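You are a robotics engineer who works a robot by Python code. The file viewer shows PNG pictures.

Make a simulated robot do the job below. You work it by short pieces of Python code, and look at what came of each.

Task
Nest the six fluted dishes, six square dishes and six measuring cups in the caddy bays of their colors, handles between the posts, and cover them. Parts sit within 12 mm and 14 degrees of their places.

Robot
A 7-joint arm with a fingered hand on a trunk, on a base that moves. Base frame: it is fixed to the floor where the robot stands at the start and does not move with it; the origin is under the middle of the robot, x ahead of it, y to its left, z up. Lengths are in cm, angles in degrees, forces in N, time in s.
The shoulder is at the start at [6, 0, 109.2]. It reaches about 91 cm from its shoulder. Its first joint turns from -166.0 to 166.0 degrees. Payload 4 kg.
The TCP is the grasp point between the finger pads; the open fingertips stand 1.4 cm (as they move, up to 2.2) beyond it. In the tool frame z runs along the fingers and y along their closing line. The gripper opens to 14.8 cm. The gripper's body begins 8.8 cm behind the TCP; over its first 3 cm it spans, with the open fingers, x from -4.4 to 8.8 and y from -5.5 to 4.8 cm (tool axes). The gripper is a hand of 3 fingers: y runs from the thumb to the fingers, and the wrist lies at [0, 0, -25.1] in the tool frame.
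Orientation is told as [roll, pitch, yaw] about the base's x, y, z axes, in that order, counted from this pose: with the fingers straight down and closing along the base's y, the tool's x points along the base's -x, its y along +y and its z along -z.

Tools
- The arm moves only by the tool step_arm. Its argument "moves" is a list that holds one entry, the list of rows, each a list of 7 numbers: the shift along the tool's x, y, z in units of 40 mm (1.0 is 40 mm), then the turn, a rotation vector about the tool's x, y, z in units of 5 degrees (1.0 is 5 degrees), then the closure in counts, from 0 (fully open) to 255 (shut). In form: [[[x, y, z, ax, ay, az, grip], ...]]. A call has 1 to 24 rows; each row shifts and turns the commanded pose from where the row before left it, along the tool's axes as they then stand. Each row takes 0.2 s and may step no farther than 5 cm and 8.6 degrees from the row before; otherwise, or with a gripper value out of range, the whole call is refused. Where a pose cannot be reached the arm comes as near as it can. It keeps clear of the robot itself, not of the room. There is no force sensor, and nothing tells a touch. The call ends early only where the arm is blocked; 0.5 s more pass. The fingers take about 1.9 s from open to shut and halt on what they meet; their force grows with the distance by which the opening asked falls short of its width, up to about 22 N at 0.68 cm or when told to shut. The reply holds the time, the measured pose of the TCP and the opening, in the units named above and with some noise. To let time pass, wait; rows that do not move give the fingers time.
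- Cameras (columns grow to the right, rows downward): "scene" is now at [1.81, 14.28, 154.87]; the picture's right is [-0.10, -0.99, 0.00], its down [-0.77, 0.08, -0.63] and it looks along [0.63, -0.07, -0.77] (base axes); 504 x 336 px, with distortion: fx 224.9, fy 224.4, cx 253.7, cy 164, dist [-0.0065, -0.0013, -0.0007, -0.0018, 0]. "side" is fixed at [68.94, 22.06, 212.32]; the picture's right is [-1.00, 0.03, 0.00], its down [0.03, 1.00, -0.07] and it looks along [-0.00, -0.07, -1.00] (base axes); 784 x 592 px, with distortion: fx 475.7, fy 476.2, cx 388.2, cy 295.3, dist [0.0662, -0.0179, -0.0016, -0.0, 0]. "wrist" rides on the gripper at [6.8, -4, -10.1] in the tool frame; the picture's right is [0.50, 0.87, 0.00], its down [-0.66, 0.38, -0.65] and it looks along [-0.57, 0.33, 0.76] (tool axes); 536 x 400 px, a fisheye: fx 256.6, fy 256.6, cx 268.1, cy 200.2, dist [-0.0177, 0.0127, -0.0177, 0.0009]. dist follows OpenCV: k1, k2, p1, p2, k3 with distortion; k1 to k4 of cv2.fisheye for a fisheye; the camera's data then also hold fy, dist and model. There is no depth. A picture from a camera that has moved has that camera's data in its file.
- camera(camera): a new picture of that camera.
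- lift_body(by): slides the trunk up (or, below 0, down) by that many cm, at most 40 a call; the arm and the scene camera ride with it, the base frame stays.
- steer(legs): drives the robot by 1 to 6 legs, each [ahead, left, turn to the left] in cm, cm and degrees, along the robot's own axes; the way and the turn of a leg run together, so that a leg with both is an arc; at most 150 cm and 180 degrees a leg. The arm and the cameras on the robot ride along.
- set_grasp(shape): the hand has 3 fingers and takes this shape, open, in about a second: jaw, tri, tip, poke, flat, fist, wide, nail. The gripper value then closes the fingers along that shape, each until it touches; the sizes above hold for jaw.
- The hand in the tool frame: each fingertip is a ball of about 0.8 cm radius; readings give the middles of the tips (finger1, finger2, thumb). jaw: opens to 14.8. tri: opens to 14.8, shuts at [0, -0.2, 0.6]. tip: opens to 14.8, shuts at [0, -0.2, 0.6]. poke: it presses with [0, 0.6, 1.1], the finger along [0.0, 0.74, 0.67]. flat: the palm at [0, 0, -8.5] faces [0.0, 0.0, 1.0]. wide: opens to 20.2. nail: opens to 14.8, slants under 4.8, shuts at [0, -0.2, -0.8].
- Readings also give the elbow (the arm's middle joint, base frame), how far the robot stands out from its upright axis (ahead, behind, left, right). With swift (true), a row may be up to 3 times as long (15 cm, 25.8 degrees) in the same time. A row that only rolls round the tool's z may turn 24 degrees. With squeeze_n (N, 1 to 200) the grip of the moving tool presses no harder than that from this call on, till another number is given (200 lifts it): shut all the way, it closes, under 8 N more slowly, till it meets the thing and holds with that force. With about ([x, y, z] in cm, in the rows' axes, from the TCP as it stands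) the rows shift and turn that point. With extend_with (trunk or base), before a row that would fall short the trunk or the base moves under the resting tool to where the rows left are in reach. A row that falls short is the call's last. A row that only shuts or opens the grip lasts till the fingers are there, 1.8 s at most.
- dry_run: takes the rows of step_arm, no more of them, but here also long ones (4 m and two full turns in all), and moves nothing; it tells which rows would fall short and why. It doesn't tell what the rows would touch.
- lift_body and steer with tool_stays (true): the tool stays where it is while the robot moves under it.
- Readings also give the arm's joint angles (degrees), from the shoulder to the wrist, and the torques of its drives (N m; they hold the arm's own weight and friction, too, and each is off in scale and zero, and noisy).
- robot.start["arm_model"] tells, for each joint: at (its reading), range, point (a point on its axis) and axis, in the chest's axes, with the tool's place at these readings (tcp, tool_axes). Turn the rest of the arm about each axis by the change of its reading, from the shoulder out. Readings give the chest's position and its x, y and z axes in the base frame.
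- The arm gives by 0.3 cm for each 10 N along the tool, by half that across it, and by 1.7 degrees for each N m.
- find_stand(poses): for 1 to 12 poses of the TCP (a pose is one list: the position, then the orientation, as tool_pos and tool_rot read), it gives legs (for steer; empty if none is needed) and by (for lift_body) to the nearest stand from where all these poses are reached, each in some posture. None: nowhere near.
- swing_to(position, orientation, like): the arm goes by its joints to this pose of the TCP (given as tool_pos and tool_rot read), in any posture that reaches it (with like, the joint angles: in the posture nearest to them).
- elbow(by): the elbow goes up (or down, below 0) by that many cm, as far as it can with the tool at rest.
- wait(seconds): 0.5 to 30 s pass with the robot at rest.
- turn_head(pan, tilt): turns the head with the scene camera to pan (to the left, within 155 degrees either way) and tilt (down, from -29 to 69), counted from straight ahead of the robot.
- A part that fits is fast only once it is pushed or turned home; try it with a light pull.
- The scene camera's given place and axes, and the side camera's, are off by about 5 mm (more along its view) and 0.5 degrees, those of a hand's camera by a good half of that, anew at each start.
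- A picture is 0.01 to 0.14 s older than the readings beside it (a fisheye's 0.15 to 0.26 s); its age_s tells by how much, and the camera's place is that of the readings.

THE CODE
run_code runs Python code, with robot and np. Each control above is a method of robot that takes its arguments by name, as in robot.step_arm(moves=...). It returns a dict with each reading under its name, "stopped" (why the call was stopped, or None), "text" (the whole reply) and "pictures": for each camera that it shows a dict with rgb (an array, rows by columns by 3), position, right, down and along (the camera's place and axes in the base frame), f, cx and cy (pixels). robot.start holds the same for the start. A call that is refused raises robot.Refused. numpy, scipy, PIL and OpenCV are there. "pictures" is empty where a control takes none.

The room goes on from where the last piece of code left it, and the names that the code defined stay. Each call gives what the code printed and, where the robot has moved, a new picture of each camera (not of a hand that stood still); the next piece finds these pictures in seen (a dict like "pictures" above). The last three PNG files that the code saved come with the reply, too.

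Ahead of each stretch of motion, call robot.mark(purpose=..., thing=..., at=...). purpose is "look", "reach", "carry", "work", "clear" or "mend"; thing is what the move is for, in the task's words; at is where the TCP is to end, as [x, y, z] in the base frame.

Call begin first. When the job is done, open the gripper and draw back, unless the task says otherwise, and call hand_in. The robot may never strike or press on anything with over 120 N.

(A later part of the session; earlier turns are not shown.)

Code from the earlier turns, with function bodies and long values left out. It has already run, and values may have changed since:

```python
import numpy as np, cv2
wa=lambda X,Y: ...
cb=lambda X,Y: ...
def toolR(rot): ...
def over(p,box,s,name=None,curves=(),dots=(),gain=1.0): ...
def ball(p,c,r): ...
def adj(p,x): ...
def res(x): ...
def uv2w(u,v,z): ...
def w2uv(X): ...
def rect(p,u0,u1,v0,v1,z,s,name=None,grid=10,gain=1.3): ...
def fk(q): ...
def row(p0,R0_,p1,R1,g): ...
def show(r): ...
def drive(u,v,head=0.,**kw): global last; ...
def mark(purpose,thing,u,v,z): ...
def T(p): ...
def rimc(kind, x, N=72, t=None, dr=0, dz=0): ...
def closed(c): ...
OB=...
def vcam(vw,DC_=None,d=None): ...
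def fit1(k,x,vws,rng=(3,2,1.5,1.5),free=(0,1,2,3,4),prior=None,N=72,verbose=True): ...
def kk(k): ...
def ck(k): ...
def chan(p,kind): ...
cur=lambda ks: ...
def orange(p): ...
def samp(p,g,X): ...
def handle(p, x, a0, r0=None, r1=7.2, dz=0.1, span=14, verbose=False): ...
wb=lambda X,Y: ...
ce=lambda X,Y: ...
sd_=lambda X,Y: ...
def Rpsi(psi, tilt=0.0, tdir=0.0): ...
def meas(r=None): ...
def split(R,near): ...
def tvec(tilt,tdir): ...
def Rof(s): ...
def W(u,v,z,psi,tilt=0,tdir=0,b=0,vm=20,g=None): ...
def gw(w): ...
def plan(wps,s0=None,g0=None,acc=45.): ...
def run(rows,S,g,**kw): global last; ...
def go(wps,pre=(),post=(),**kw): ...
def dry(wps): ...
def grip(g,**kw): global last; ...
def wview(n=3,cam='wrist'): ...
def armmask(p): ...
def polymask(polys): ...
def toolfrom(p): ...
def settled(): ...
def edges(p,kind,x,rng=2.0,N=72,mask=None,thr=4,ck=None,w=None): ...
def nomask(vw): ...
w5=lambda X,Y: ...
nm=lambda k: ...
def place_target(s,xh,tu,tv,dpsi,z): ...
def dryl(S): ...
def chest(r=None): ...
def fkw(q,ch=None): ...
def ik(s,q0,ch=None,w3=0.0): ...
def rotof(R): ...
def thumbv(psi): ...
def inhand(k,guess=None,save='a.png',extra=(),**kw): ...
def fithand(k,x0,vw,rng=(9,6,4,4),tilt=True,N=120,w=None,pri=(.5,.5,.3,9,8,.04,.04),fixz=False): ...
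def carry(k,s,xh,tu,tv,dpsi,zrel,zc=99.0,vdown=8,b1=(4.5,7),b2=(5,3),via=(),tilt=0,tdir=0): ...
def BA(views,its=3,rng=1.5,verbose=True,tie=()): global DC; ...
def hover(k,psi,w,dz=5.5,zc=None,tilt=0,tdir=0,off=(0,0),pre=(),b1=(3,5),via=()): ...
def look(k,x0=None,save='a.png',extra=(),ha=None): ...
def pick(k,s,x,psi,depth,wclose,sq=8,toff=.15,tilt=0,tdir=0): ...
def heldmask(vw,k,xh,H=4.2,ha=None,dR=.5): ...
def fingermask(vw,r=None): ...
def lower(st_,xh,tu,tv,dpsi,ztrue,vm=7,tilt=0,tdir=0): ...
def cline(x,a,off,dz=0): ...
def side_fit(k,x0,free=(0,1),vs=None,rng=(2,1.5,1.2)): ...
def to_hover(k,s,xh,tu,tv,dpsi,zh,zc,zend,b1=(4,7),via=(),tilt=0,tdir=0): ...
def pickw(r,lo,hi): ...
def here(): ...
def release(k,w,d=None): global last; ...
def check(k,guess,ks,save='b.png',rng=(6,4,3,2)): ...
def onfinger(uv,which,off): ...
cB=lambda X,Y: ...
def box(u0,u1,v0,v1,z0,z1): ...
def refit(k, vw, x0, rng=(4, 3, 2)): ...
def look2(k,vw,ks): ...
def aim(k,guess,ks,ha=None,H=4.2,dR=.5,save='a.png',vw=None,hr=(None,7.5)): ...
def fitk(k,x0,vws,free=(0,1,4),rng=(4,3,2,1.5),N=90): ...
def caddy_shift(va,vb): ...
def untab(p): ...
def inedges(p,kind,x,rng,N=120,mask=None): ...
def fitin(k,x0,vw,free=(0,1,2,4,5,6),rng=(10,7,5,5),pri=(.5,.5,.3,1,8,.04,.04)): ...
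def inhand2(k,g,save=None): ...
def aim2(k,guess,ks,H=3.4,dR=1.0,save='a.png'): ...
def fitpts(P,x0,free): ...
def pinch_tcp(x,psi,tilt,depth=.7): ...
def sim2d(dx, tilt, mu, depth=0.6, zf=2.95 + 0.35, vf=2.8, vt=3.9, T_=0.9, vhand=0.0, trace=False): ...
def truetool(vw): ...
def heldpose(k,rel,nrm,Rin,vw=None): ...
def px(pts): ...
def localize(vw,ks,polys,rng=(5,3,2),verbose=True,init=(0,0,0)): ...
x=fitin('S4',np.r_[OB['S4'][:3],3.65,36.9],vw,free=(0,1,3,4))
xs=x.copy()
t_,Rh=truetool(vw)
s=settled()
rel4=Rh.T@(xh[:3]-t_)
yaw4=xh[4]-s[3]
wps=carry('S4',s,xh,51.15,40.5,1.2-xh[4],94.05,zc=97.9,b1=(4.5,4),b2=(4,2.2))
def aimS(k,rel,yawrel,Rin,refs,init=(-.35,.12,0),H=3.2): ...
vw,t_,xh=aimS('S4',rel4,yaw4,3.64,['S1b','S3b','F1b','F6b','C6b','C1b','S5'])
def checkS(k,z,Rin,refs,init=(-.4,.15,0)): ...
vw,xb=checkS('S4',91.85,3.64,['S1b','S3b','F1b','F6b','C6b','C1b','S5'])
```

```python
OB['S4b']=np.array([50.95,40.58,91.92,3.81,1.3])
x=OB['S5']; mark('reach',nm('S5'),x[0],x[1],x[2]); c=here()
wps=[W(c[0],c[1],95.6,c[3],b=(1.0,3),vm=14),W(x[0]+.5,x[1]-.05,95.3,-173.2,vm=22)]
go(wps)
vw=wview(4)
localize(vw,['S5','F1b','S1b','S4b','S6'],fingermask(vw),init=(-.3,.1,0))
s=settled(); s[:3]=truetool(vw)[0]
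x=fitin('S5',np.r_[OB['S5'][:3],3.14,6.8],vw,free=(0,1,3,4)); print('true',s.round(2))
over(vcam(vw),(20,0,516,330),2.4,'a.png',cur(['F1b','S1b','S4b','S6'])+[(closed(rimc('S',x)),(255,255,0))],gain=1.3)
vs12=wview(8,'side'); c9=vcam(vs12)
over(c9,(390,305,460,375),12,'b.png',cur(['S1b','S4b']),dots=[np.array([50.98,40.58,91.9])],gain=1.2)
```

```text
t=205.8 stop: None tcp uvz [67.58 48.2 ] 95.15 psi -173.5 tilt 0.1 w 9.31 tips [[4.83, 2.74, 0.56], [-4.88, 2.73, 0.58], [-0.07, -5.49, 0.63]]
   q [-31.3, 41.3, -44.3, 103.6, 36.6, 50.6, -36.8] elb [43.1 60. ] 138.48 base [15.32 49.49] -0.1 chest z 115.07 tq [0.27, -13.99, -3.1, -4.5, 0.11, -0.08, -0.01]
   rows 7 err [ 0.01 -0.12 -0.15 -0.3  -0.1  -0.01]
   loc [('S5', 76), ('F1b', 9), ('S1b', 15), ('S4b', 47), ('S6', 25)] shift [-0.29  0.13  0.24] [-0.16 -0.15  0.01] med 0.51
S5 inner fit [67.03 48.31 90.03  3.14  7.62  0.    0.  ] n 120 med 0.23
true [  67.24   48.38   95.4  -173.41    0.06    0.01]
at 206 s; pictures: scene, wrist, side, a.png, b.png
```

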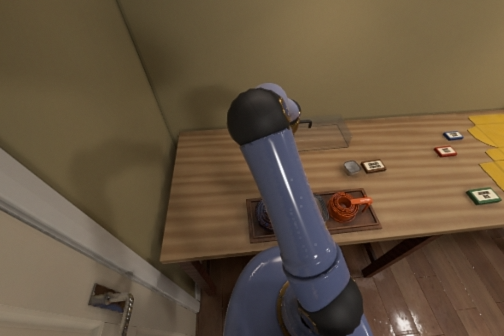

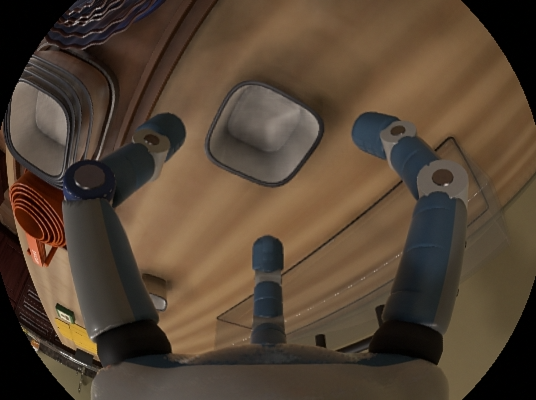

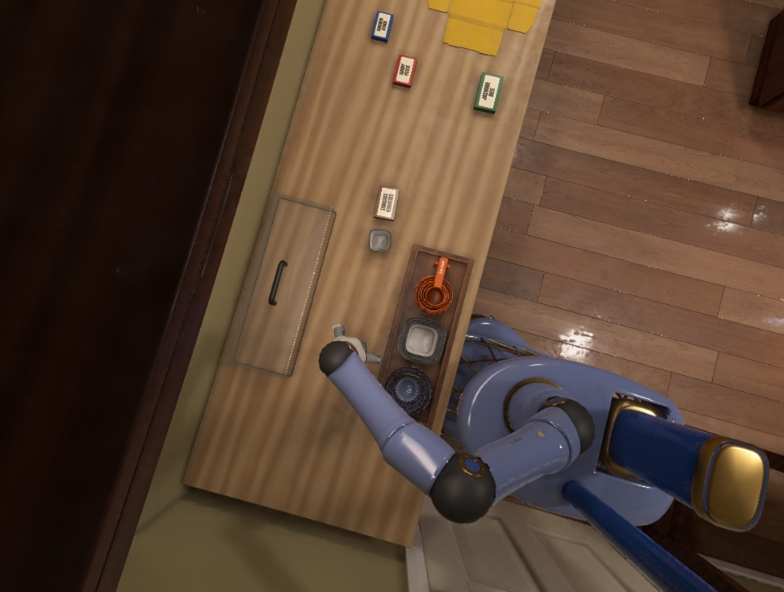

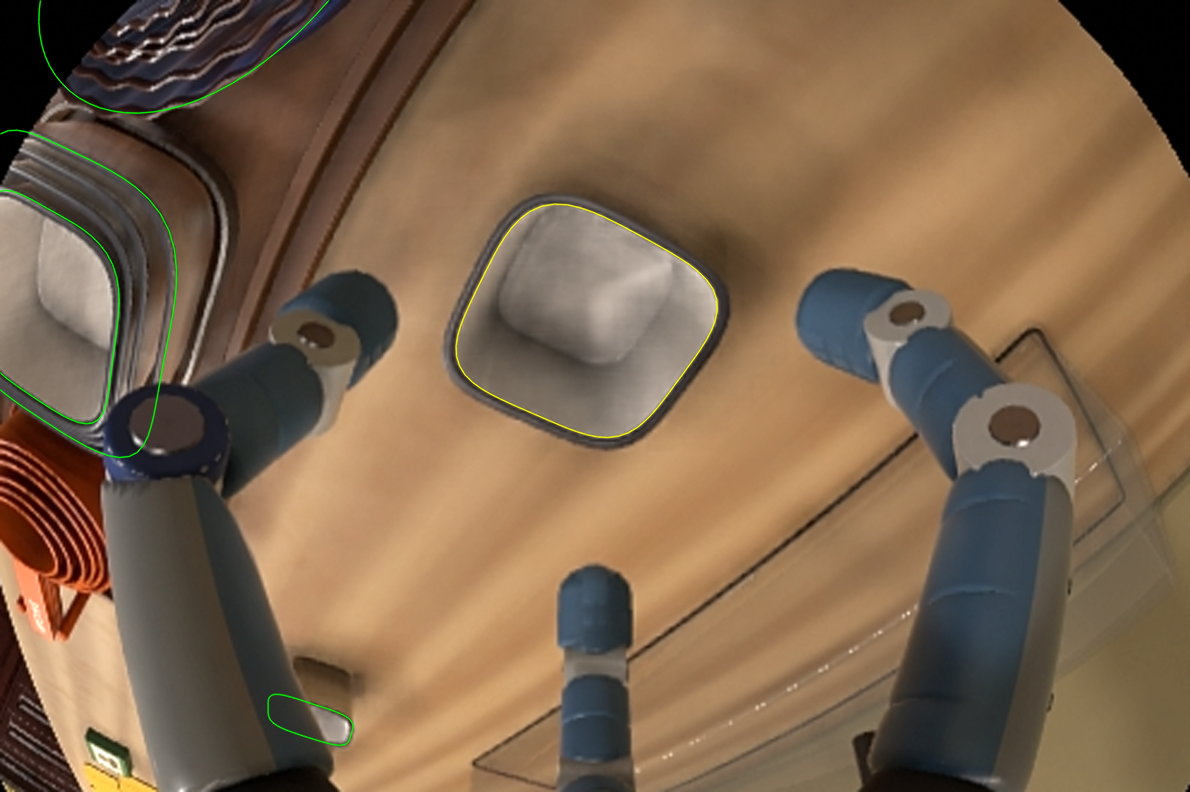

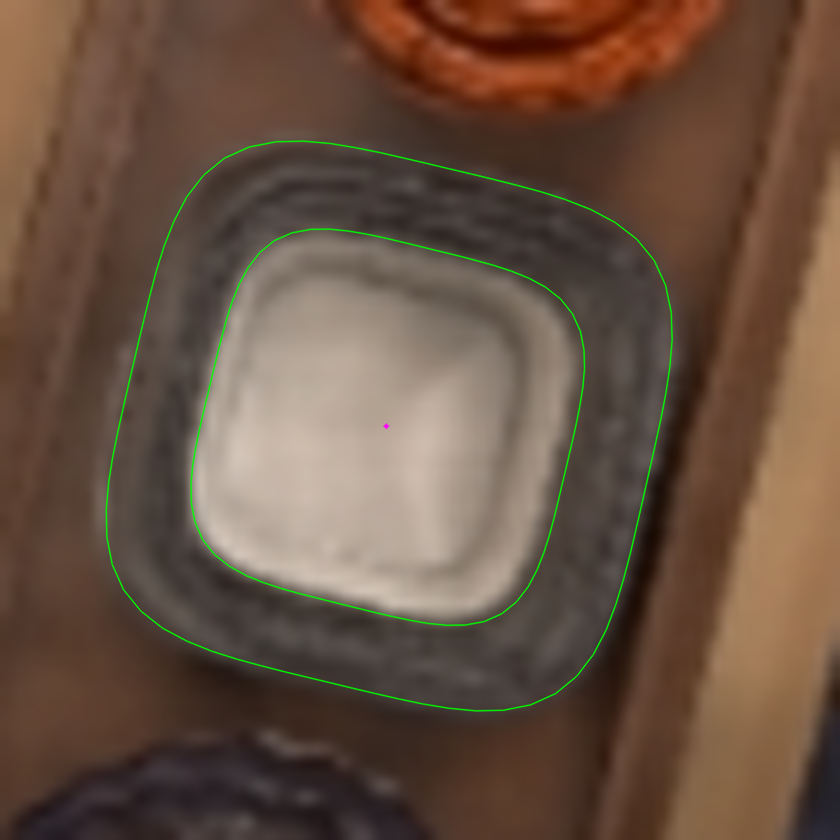

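```python
OB['S4b'][:2]=[51.08,40.58]
xs=x.copy(); xs[3]=3.31; ps=x[4]-180
mark('reach',nm('S5'),x[0],x[1],90.0)
r=pick('S5',s,xs,ps,.6,5.0,toff=.25)
vw=wview(4)
t_,Rh=truetool(vw)
xh=fitin('S5',np.r_[t_[:2]+.25*thumbv(ps),t_[2]+.15,3.14,x[4]],vw,pri=(.5,.5,.5,1,8,.1,.1)); s=settled()
print('tcp',t_.round(2),'rel',(Rh.T@(xh[:3]-t_)).round(2))
over(vcam(vw),(68,0,468,330),2.5,'a.png',[(closed(rimc('S',xh)),(255,255,0))],gain=1.3)
```

```text
t=208.1 stop: None tcp uvz [67.42 48.23] 89.74 psi -172.3 tilt 0.0 w 6.26 tips [[3.44, 1.96, 0.54], [-3.41, 1.94, 0.55], [-0.05, -3.83, 0.6]]
   q [-28.5, 47.1, -40.1, 104.2, 42.1, 44.7, -41.5] elb [45.7 60. ] 135.77 base [15.32 49.49] -0.1 chest z 114.93 tq [-0.03, -14.58, -3.61, -4.18, 0.03, -0.03, 0.01]
   rows 5 err [-0.17 -0.02 -0.07  0.08  0.    0.  ]
S5 inner fit [67.68 48.17 90.08  3.14  8.01  0.01  0.01] n 120 med 0.06
tcp [67.67 48.33 89.76] rel [-0.17 -0.01 -0.33]
at 208 s; pictures: scene, wrist, side, a.png
```

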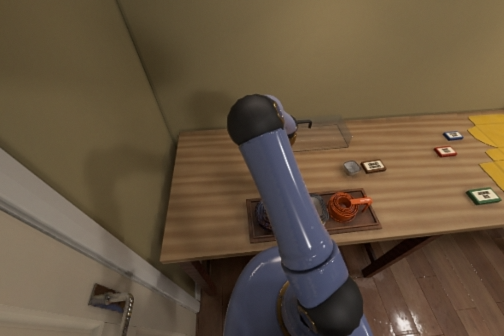

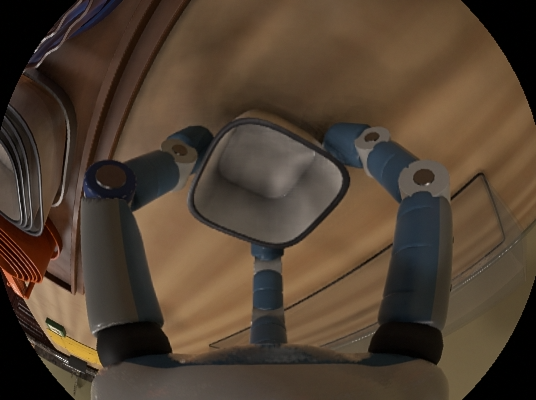

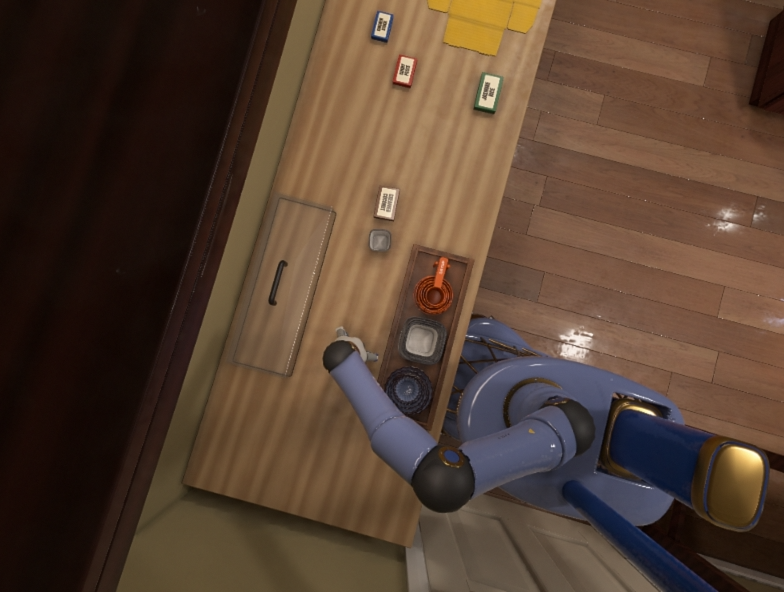

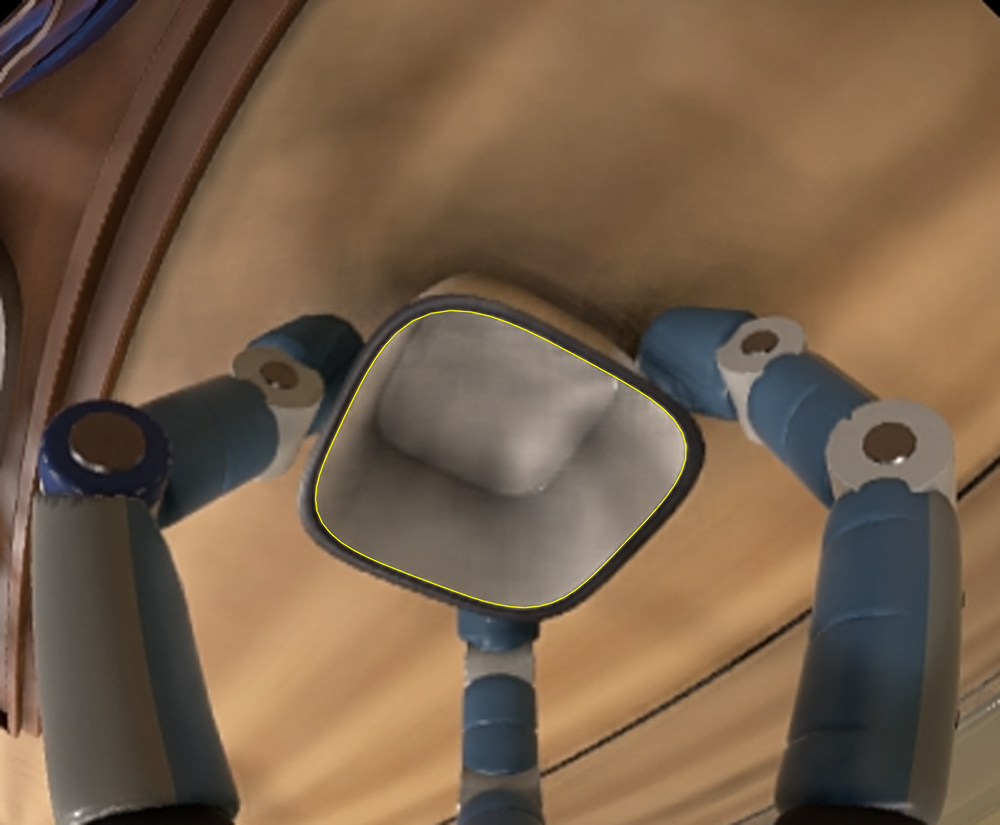

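```python
s[:3]=t_; rel4=Rh.T@(xh[:3]-t_); yaw4=xh[4]-s[3]
wps=carry('S5',s,xh,51.3,40.42,1.2-xh[4],94.25,zc=96.6,b1=(3.5,4),b2=(3.5,1.1))
go(wps)
vw,t_,xh=aimS('S5',rel4,yaw4,3.14,['S1b','S3b','S4b','F1b','F6b','C6b','C1b'],init=(-.4,.15,0))
```

```text
t=210.5 stop: None tcp uvz [51.25 40.58] 94.24 psi -179.1 tilt 0.2 w 6.26 tips [[3.44, 1.96, 0.54], [-3.41, 1.94, 0.55], [-0.05, -3.83, 0.6]]
   q [-28.9, 24.9, -50.9, 135.6, 36.2, 33.8, -51.6] elb [36.9 54.8] 144.84 base [15.32 49.49] -0.1 chest z 114.95 tq [-0.44, -8.82, -2.2, -4.08, -0.06, 0.04, 0.07]
   rows 9 err [-0.07 -0.01 -0.01  0.3   0.1   0.2 ]
S5 inner fit [51.43 40.32 94.53  3.14  1.54  0.    0.01] n 106 med 0.09
   loc [('S1b', 14), ('S3b', 20), ('S4b', 5), ('F1b', 21), ('F6b', 12), ('C6b', 73), ('C1b', 24)] shift [-0.32  0.03 -0.24] [-0.11 -0.1  -0.  ] med 0.38
S5 inner fit [51.12 40.38 94.28  3.14  1.61  0.    0.02] n 106 med 0.1
   true tcp [51.09 40.56 93.93] rel [-0.18  0.02 -0.35]
at 210 s; pictures: scene, wrist, side, a.png
```

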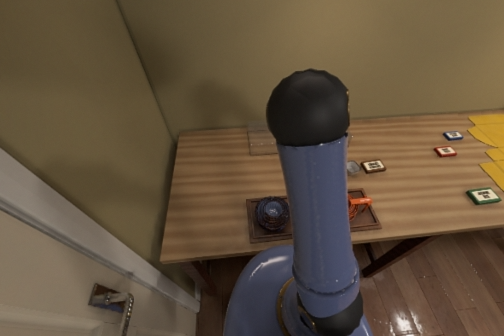

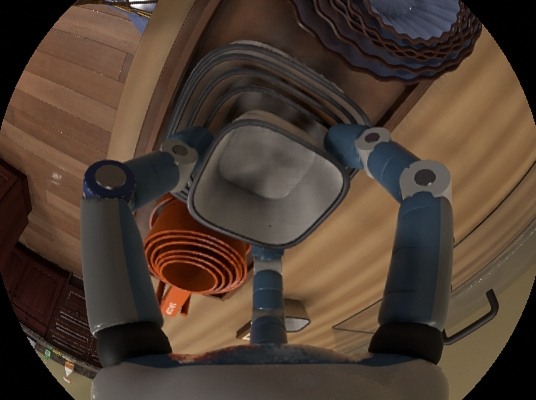

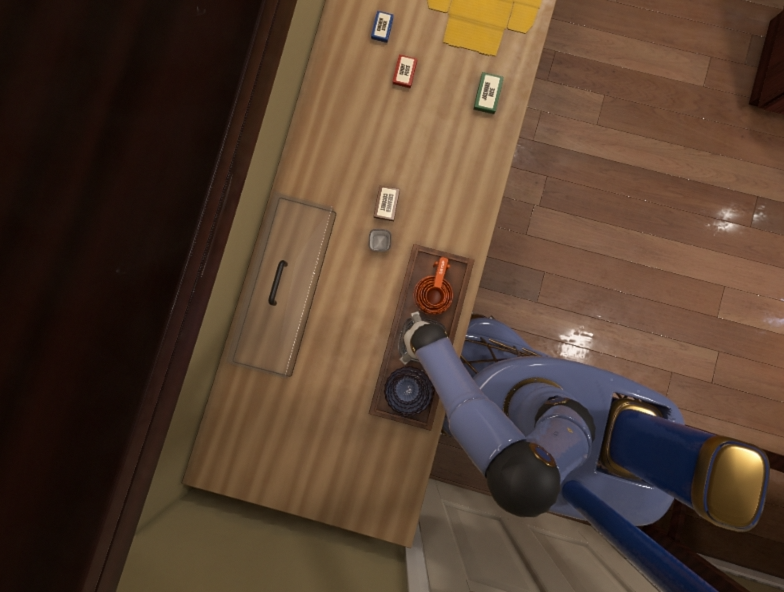

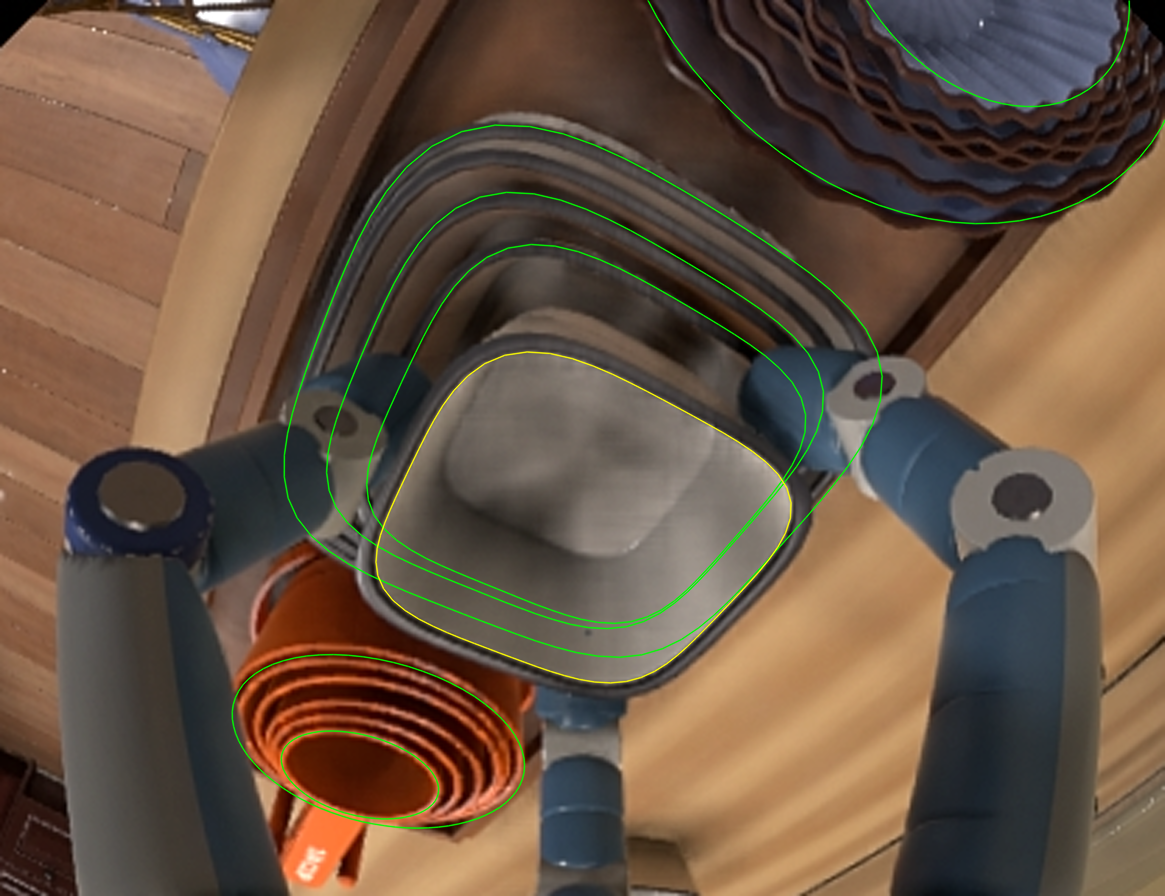

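```python
release('S5',8.2,d=[-.05,.15,.08])
vw,xb=checkS('S5',92.1,3.14,['S1b','S3b','S4b','F1b','F6b','C6b','C1b'])
```

```text
t=211.8 stop: None tcp uvz [51.33 40.6 ] 94.24 psi -179.1 tilt 0.2 w 8.12 tips [[4.17, 2.38, 0.58], [-4.11, 2.36, 0.61], [0.02, -4.84, 0.58]]
   q [-29.3, 24.8, -51.1, 135.6, 36.0, 33.9, -51.2] elb [36.6 54.9] 144.53 base [15.32 49.49] -0.1 chest z 114.95 tq [-0.09, -8.31, -1.9, -3.66, 0.01, -0.04, -0.01]
   rows 2 err [ 0.07 -0.14 -0.09  0.3   0.1   0.2 ]
   loc [('S1b', 14), ('S3b', 48), ('S4b', 50), ('F1b', 22), ('F6b', 13), ('C6b', 76), ('C1b', 24)] shift [-0.15 -0.08 -0.12] [-0.15 -0.11  0.06] med 0.51
S5 inner fit [51.24 40.58 92.33  3.14 -0.4  -0.1  -0.04] n 120 med 0.29
at 212 s; pictures: scene, wrist, side, a.png
```

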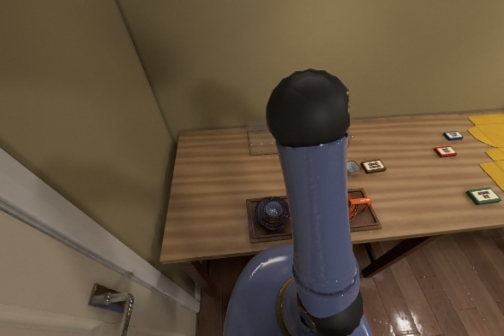

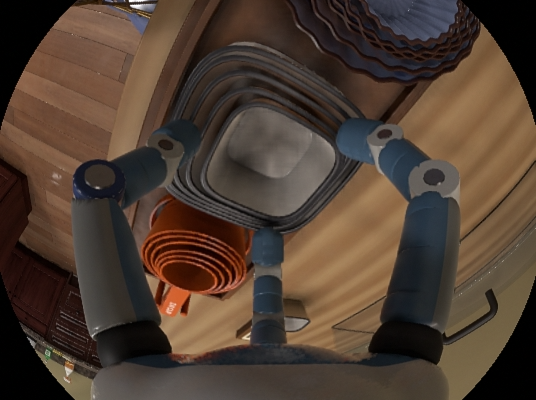

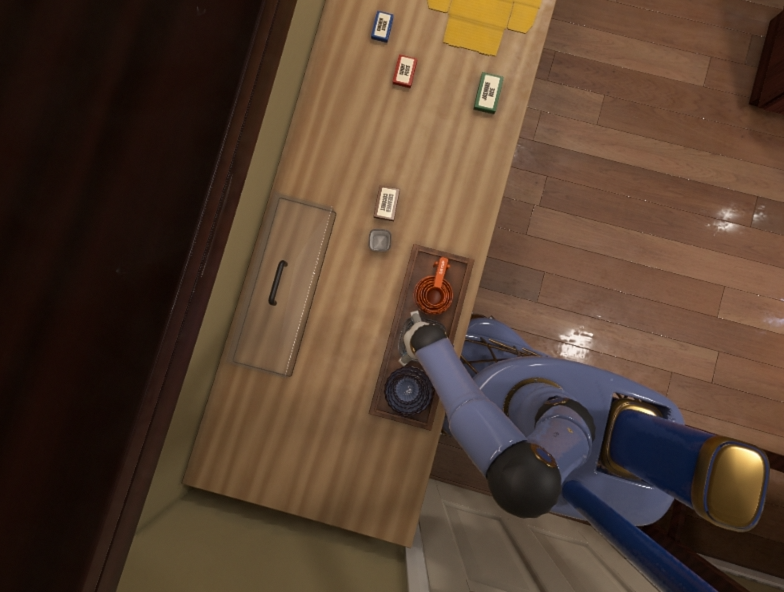

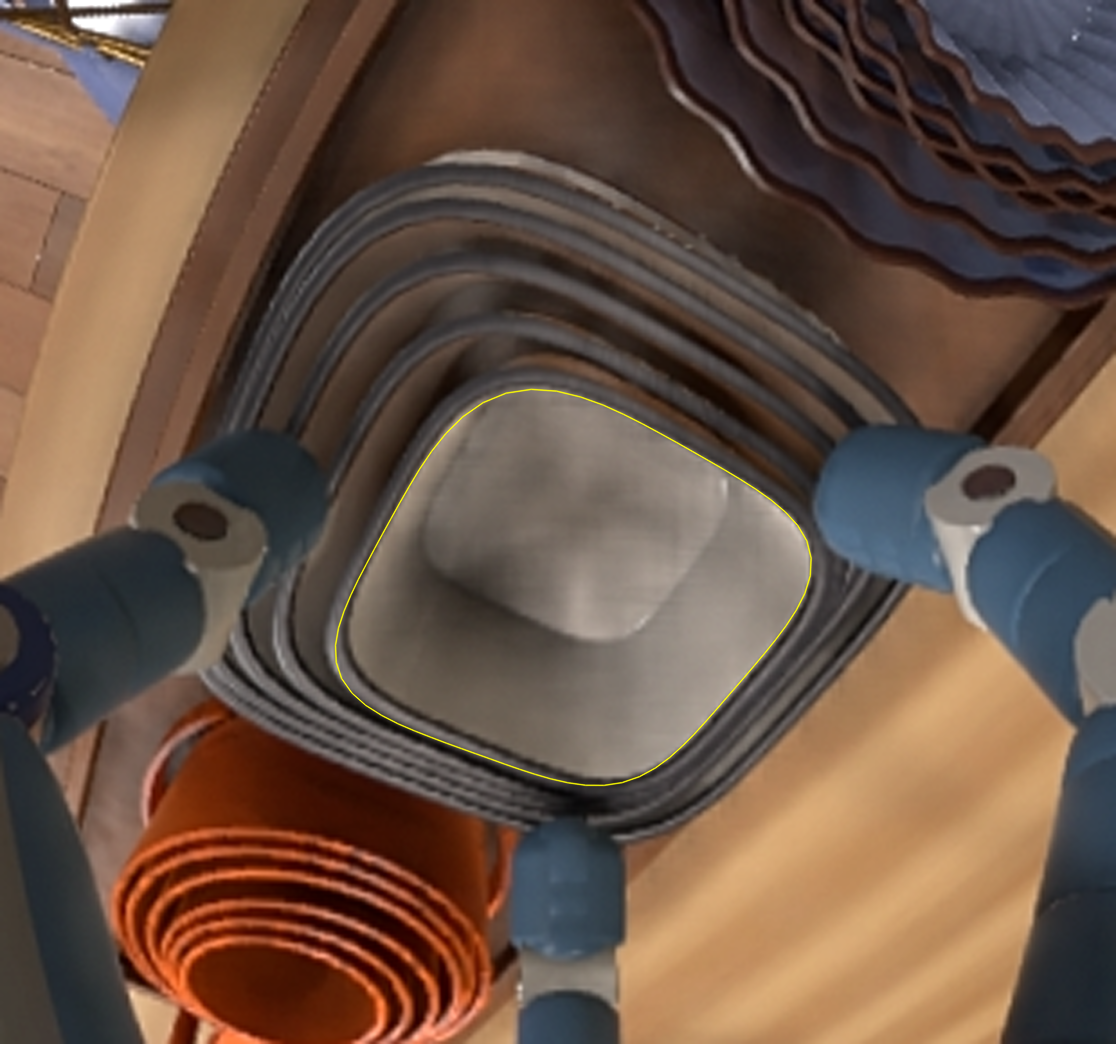

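```python
xb=fitin('S5',np.array([51.35,40.7,92.1,3.14,1.]),vw,pri=(.5,.5,.5,1,8,.2,.2),rng=(3,2.5,2.5))
over(vcam(vw),(110,0,420,290),3.6,'a.png',[(closed(rimc('S',xb)),(255,255,0))]+cur(['S1b','S4b']),gain=1.3)
x4=xb.copy()
```

```text
S5 inner fit [51.34 40.47 91.87  3.14  1.54  0.01  0.01] n 120 med 0.13
at 212 s; pictures: a.png
```

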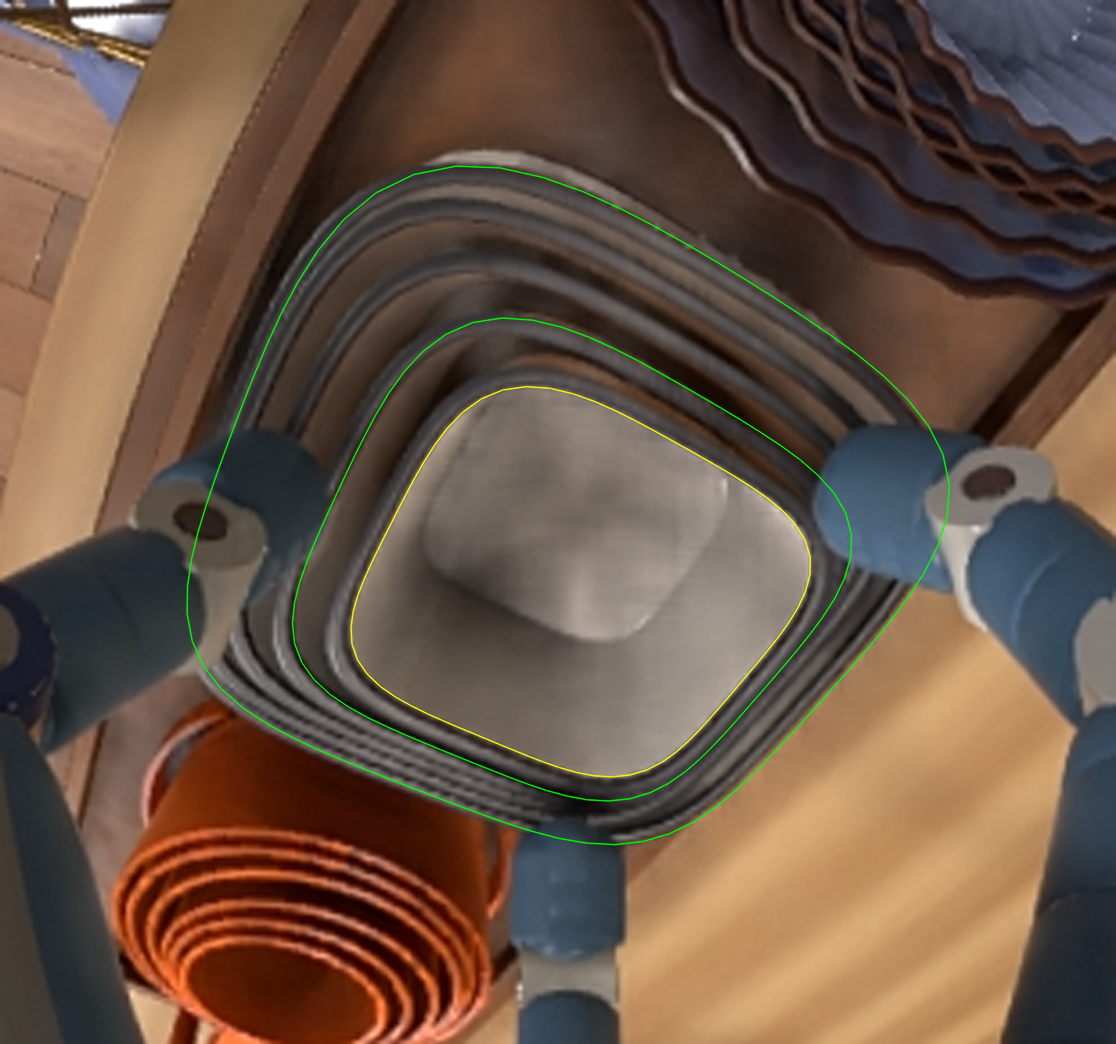

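```python
OB['S5b']=np.array([51.28,40.55,92.05,3.31,1.5])
x=OB['S6']; mark('reach',nm('S6'),x[0],x[1],x[2]); c=here()
wps=[W(c[0],c[1],96.0,c[3],b=(1.0,3),vm=14),W(x[0]+.4,x[1]-.05,95.2,-168.7,g=gw(7.8),vm=22)]
go(wps)
vw=wview(4)
localize(vw,['S6','C1b','C6b'],fingermask(vw),init=(-.2,.1,0))
s=settled(); s[:3]=truetool(vw)[0]
x=fitin('S6',np.r_[OB['S6'][:3],2.54,11.3],vw,free=(0,1,3,4)); print('true',s.round(2))
over(vcam(vw),(20,0,516,330),2.4,'a.png',cur(['C1b','C6b'])+[(closed(rimc('S',x)),(255,255,0))],gain=1.3)
vs13=wview(8,'side'); c9=vcam(vs13)
over(c9,(390,305,460,375),12,'b.png',cur(['S1b','S5b']),dots=[np.array([50.98,40.58,92.05])],gain=1.2)
```

```text
t=214.0 stop: None tcp uvz [68.2  18.35] 95.19 psi -168.7 tilt 0.1 w 7.74 tips [[4.12, 2.36, 0.62], [-4.08, 2.31, 0.5], [0.01, -4.67, 0.52]]
   q [9.8, 54.8, -41.5, 75.4, 37.2, 63.5, -67.0] elb [49.5 41.9] 132.11 base [15.32 49.49] -0.1 chest z 114.92 tq [0.06, -17.45, -3.49, -4.91, 0.07, -0.12, -0.04]
   rows 9 err [-0.2  -0.12 -0.01  0.    0.08  0.12]
   loc [('S6', 87)] shift [-0.35  0.32  0.12] [0.01 0.04 0.02] med 0.46
S6 inner fit [67.93 18.54 89.91  2.57 12.42  0.    0.  ] n 116 med 0.25
true [  68.01   18.66   95.28 -168.63    0.02    0.17]
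at 214 s; pictures: scene, wrist, side, a.png, b.png
```

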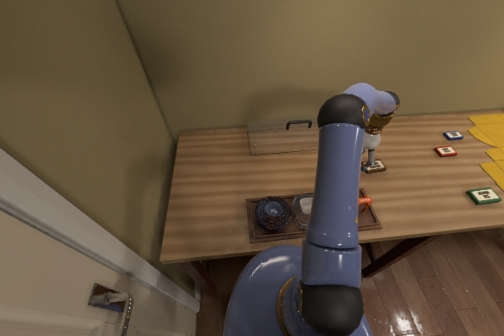

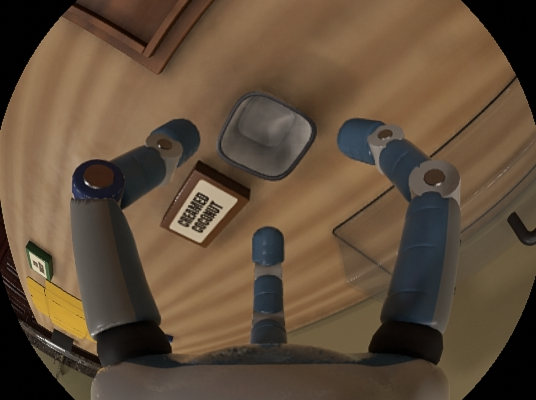

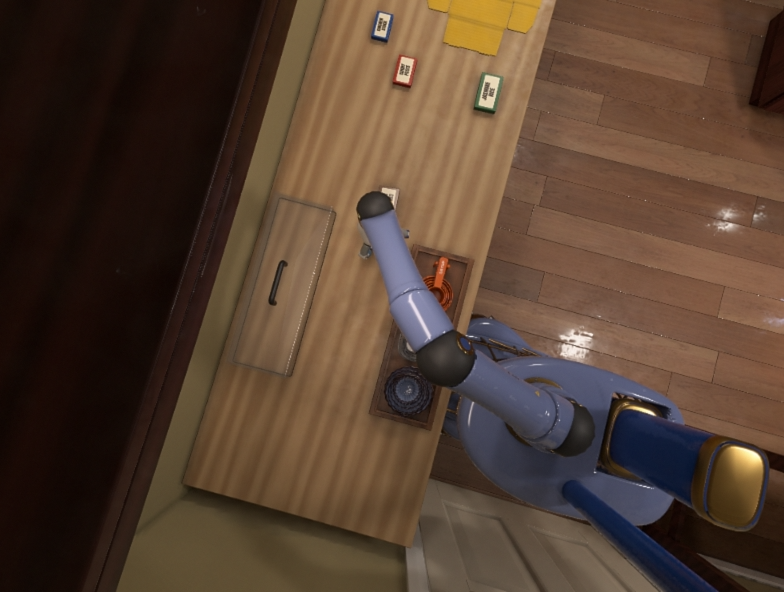

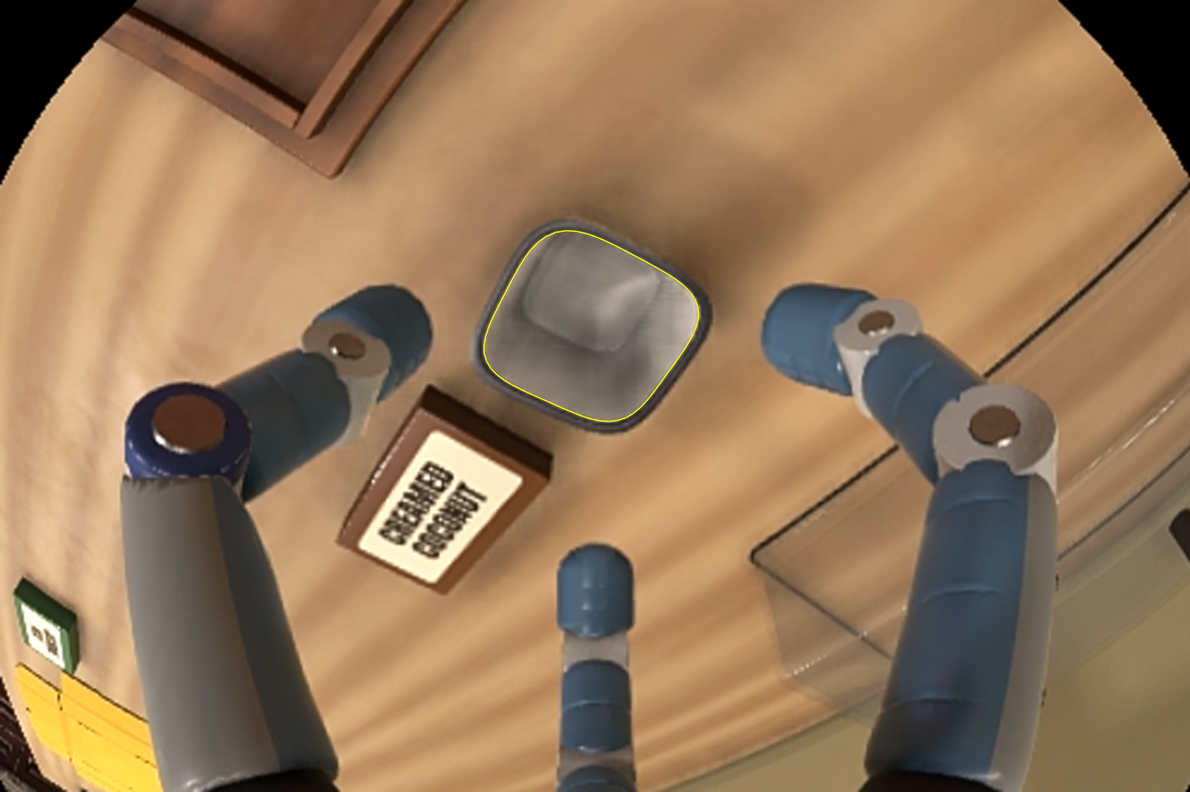

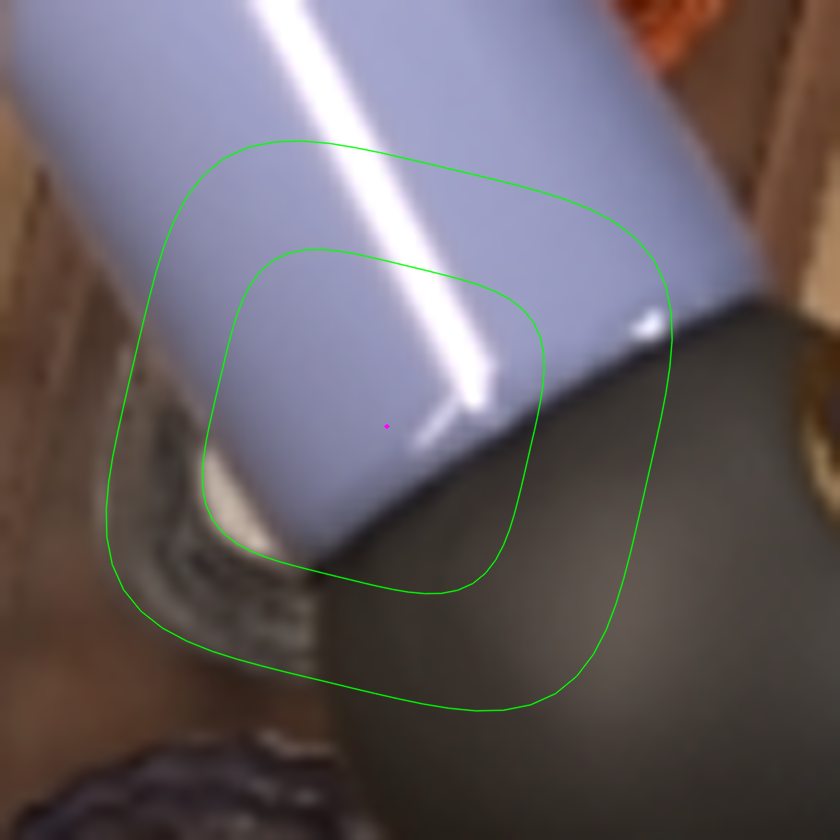

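```python
xs=x.copy(); xs[3]=2.72; ps=x[4]-180
mark('reach',nm('S6'),x[0],x[1],89.9)
r=pick('S6',s,xs,ps,.55,3.7,toff=.2)
vw=wview(4)
t_,Rh=truetool(vw)
xh=fitin('S6',np.r_[t_[:2]+.1*thumbv(ps),t_[2]+.2,2.55,x[4]],vw,pri=(.5,.5,.5,1,8,.1,.1),rng=(7,5,4,4)); s=settled()
print('tcp',t_.round(2),'rel',(Rh.T@(xh[:3]-t_)).round(2))
over(vcam(vw),(68,0,468,330),2.5,'a.png',[(closed(rimc('S',xh)),(255,255,0))],gain=1.3)
```

```text
t=216.3 stop: None tcp uvz [68.57 18.4 ] 89.71 psi -167.8 tilt 0.0 w 5.28 tips [[3.03, 1.64, 0.52], [-2.87, 1.64, 0.55], [-0.04, -3.34, 0.55]]
   q [11.4, 59.6, -38.2, 75.5, 38.9, 58.1, -68.5] elb [50.7 41.1] 129.51 base [15.32 49.49] -0.1 chest z 114.92 tq [0.03, -18.06, -3.73, -5.04, 0.0, 0.01, 0.0]
   rows 5 err [ 0.06  0.04 -0.08 -0.22  0.    0.  ]
S6 inner fit [68.69 18.28 90.11  2.55 11.02 -0.01  0.02] n 120 med 0.2
tcp [68.76 18.3  89.64] rel [-0.01 -0.07 -0.48]
at 216 s; pictures: scene, wrist, side, a.png
```

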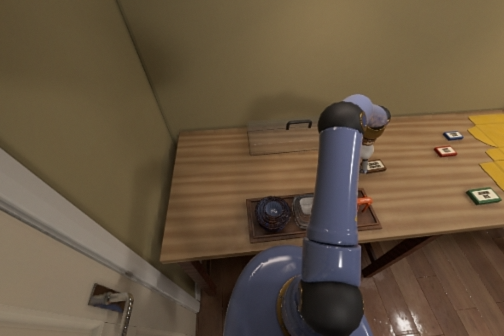

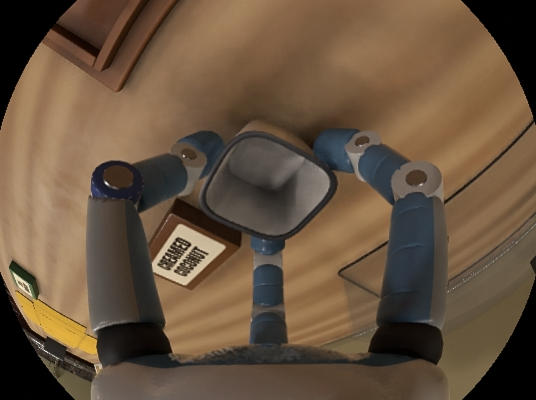

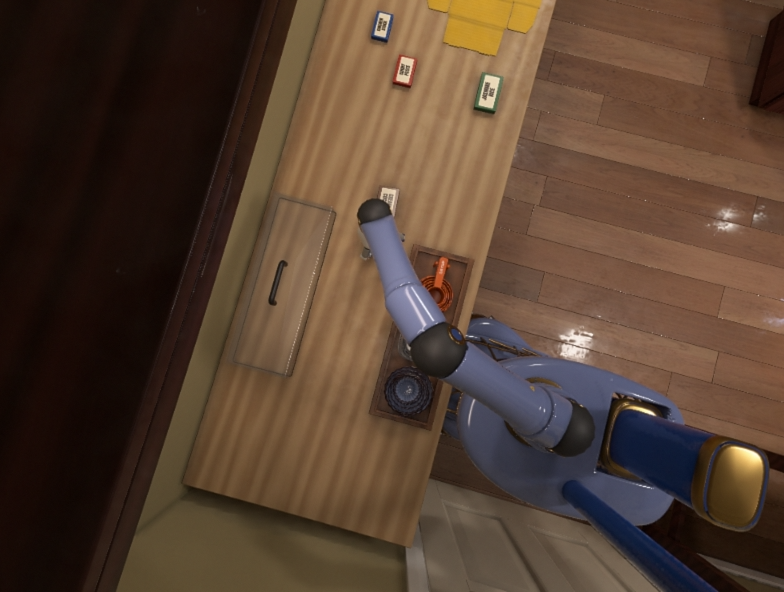

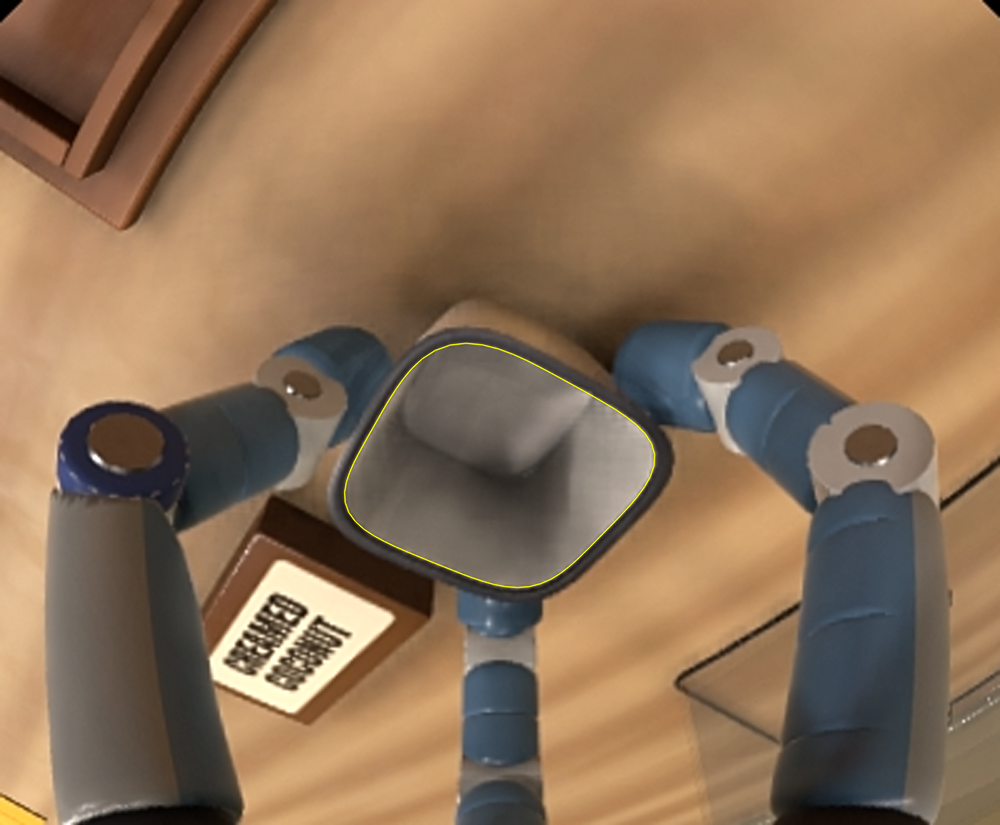

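```python
s[:3]=t_; rel4=Rh.T@(xh[:3]-t_); yaw4=xh[4]-s[3]
wps=carry('S6',s,xh,51.4,40.5,1.3-xh[4],94.45,zc=96.8,b1=(3.5,4),b2=(3.5,1.1))
go(wps)
vw,t_,xh=aimS('S6',rel4,yaw4,2.55,['S1b','S3b','S4b','S5b','F1b','F6b','C6b','C1b'],init=(-.3,.05,0))
```

```text
t=218.9 stop: None tcp uvz [51.4  40.39] 94.46 psi -177.5 tilt 0.1 w 5.19 tips [[3.02, 1.68, 0.45], [-2.83, 1.6, 0.57], [0.0, -3.24, 0.54]]
   q [-28.3, 23.8, -50.2, 135.4, 33.9, 33.5, -51.2] elb [36.3 54.3] 144.77 base [15.32 49.49] -0.1 chest z 114.96 tq [0.26, -8.46, -1.71, -3.93, 0.07, 0.09, -0.01]
   rows 11 err [-0.08 -0.13  0.01  0.08 -0.1   0.1 ]
S6 inner fit [51.46 40.48 95.04  2.55  2.58  0.    0.  ] n 100 med 0.19
   loc [('S1b', 17), ('S3b', 24), ('S4b', 12), ('S5b', 16), ('F1b', 27), ('F6b', 21), ('C6b', 80), ('C1b', 19)] shift [-0.33  0.06  0.34] [-0.04 -0.02 -0.01] med 0.41
S6 inner fit [51.14 40.54 95.35  2.55  2.39  0.01  0.  ] n 96 med 0.16
   true tcp [51.18 40.55 94.88] rel [-0.02 -0.05 -0.47]
at 219 s; pictures: scene, wrist, side, a.png
```

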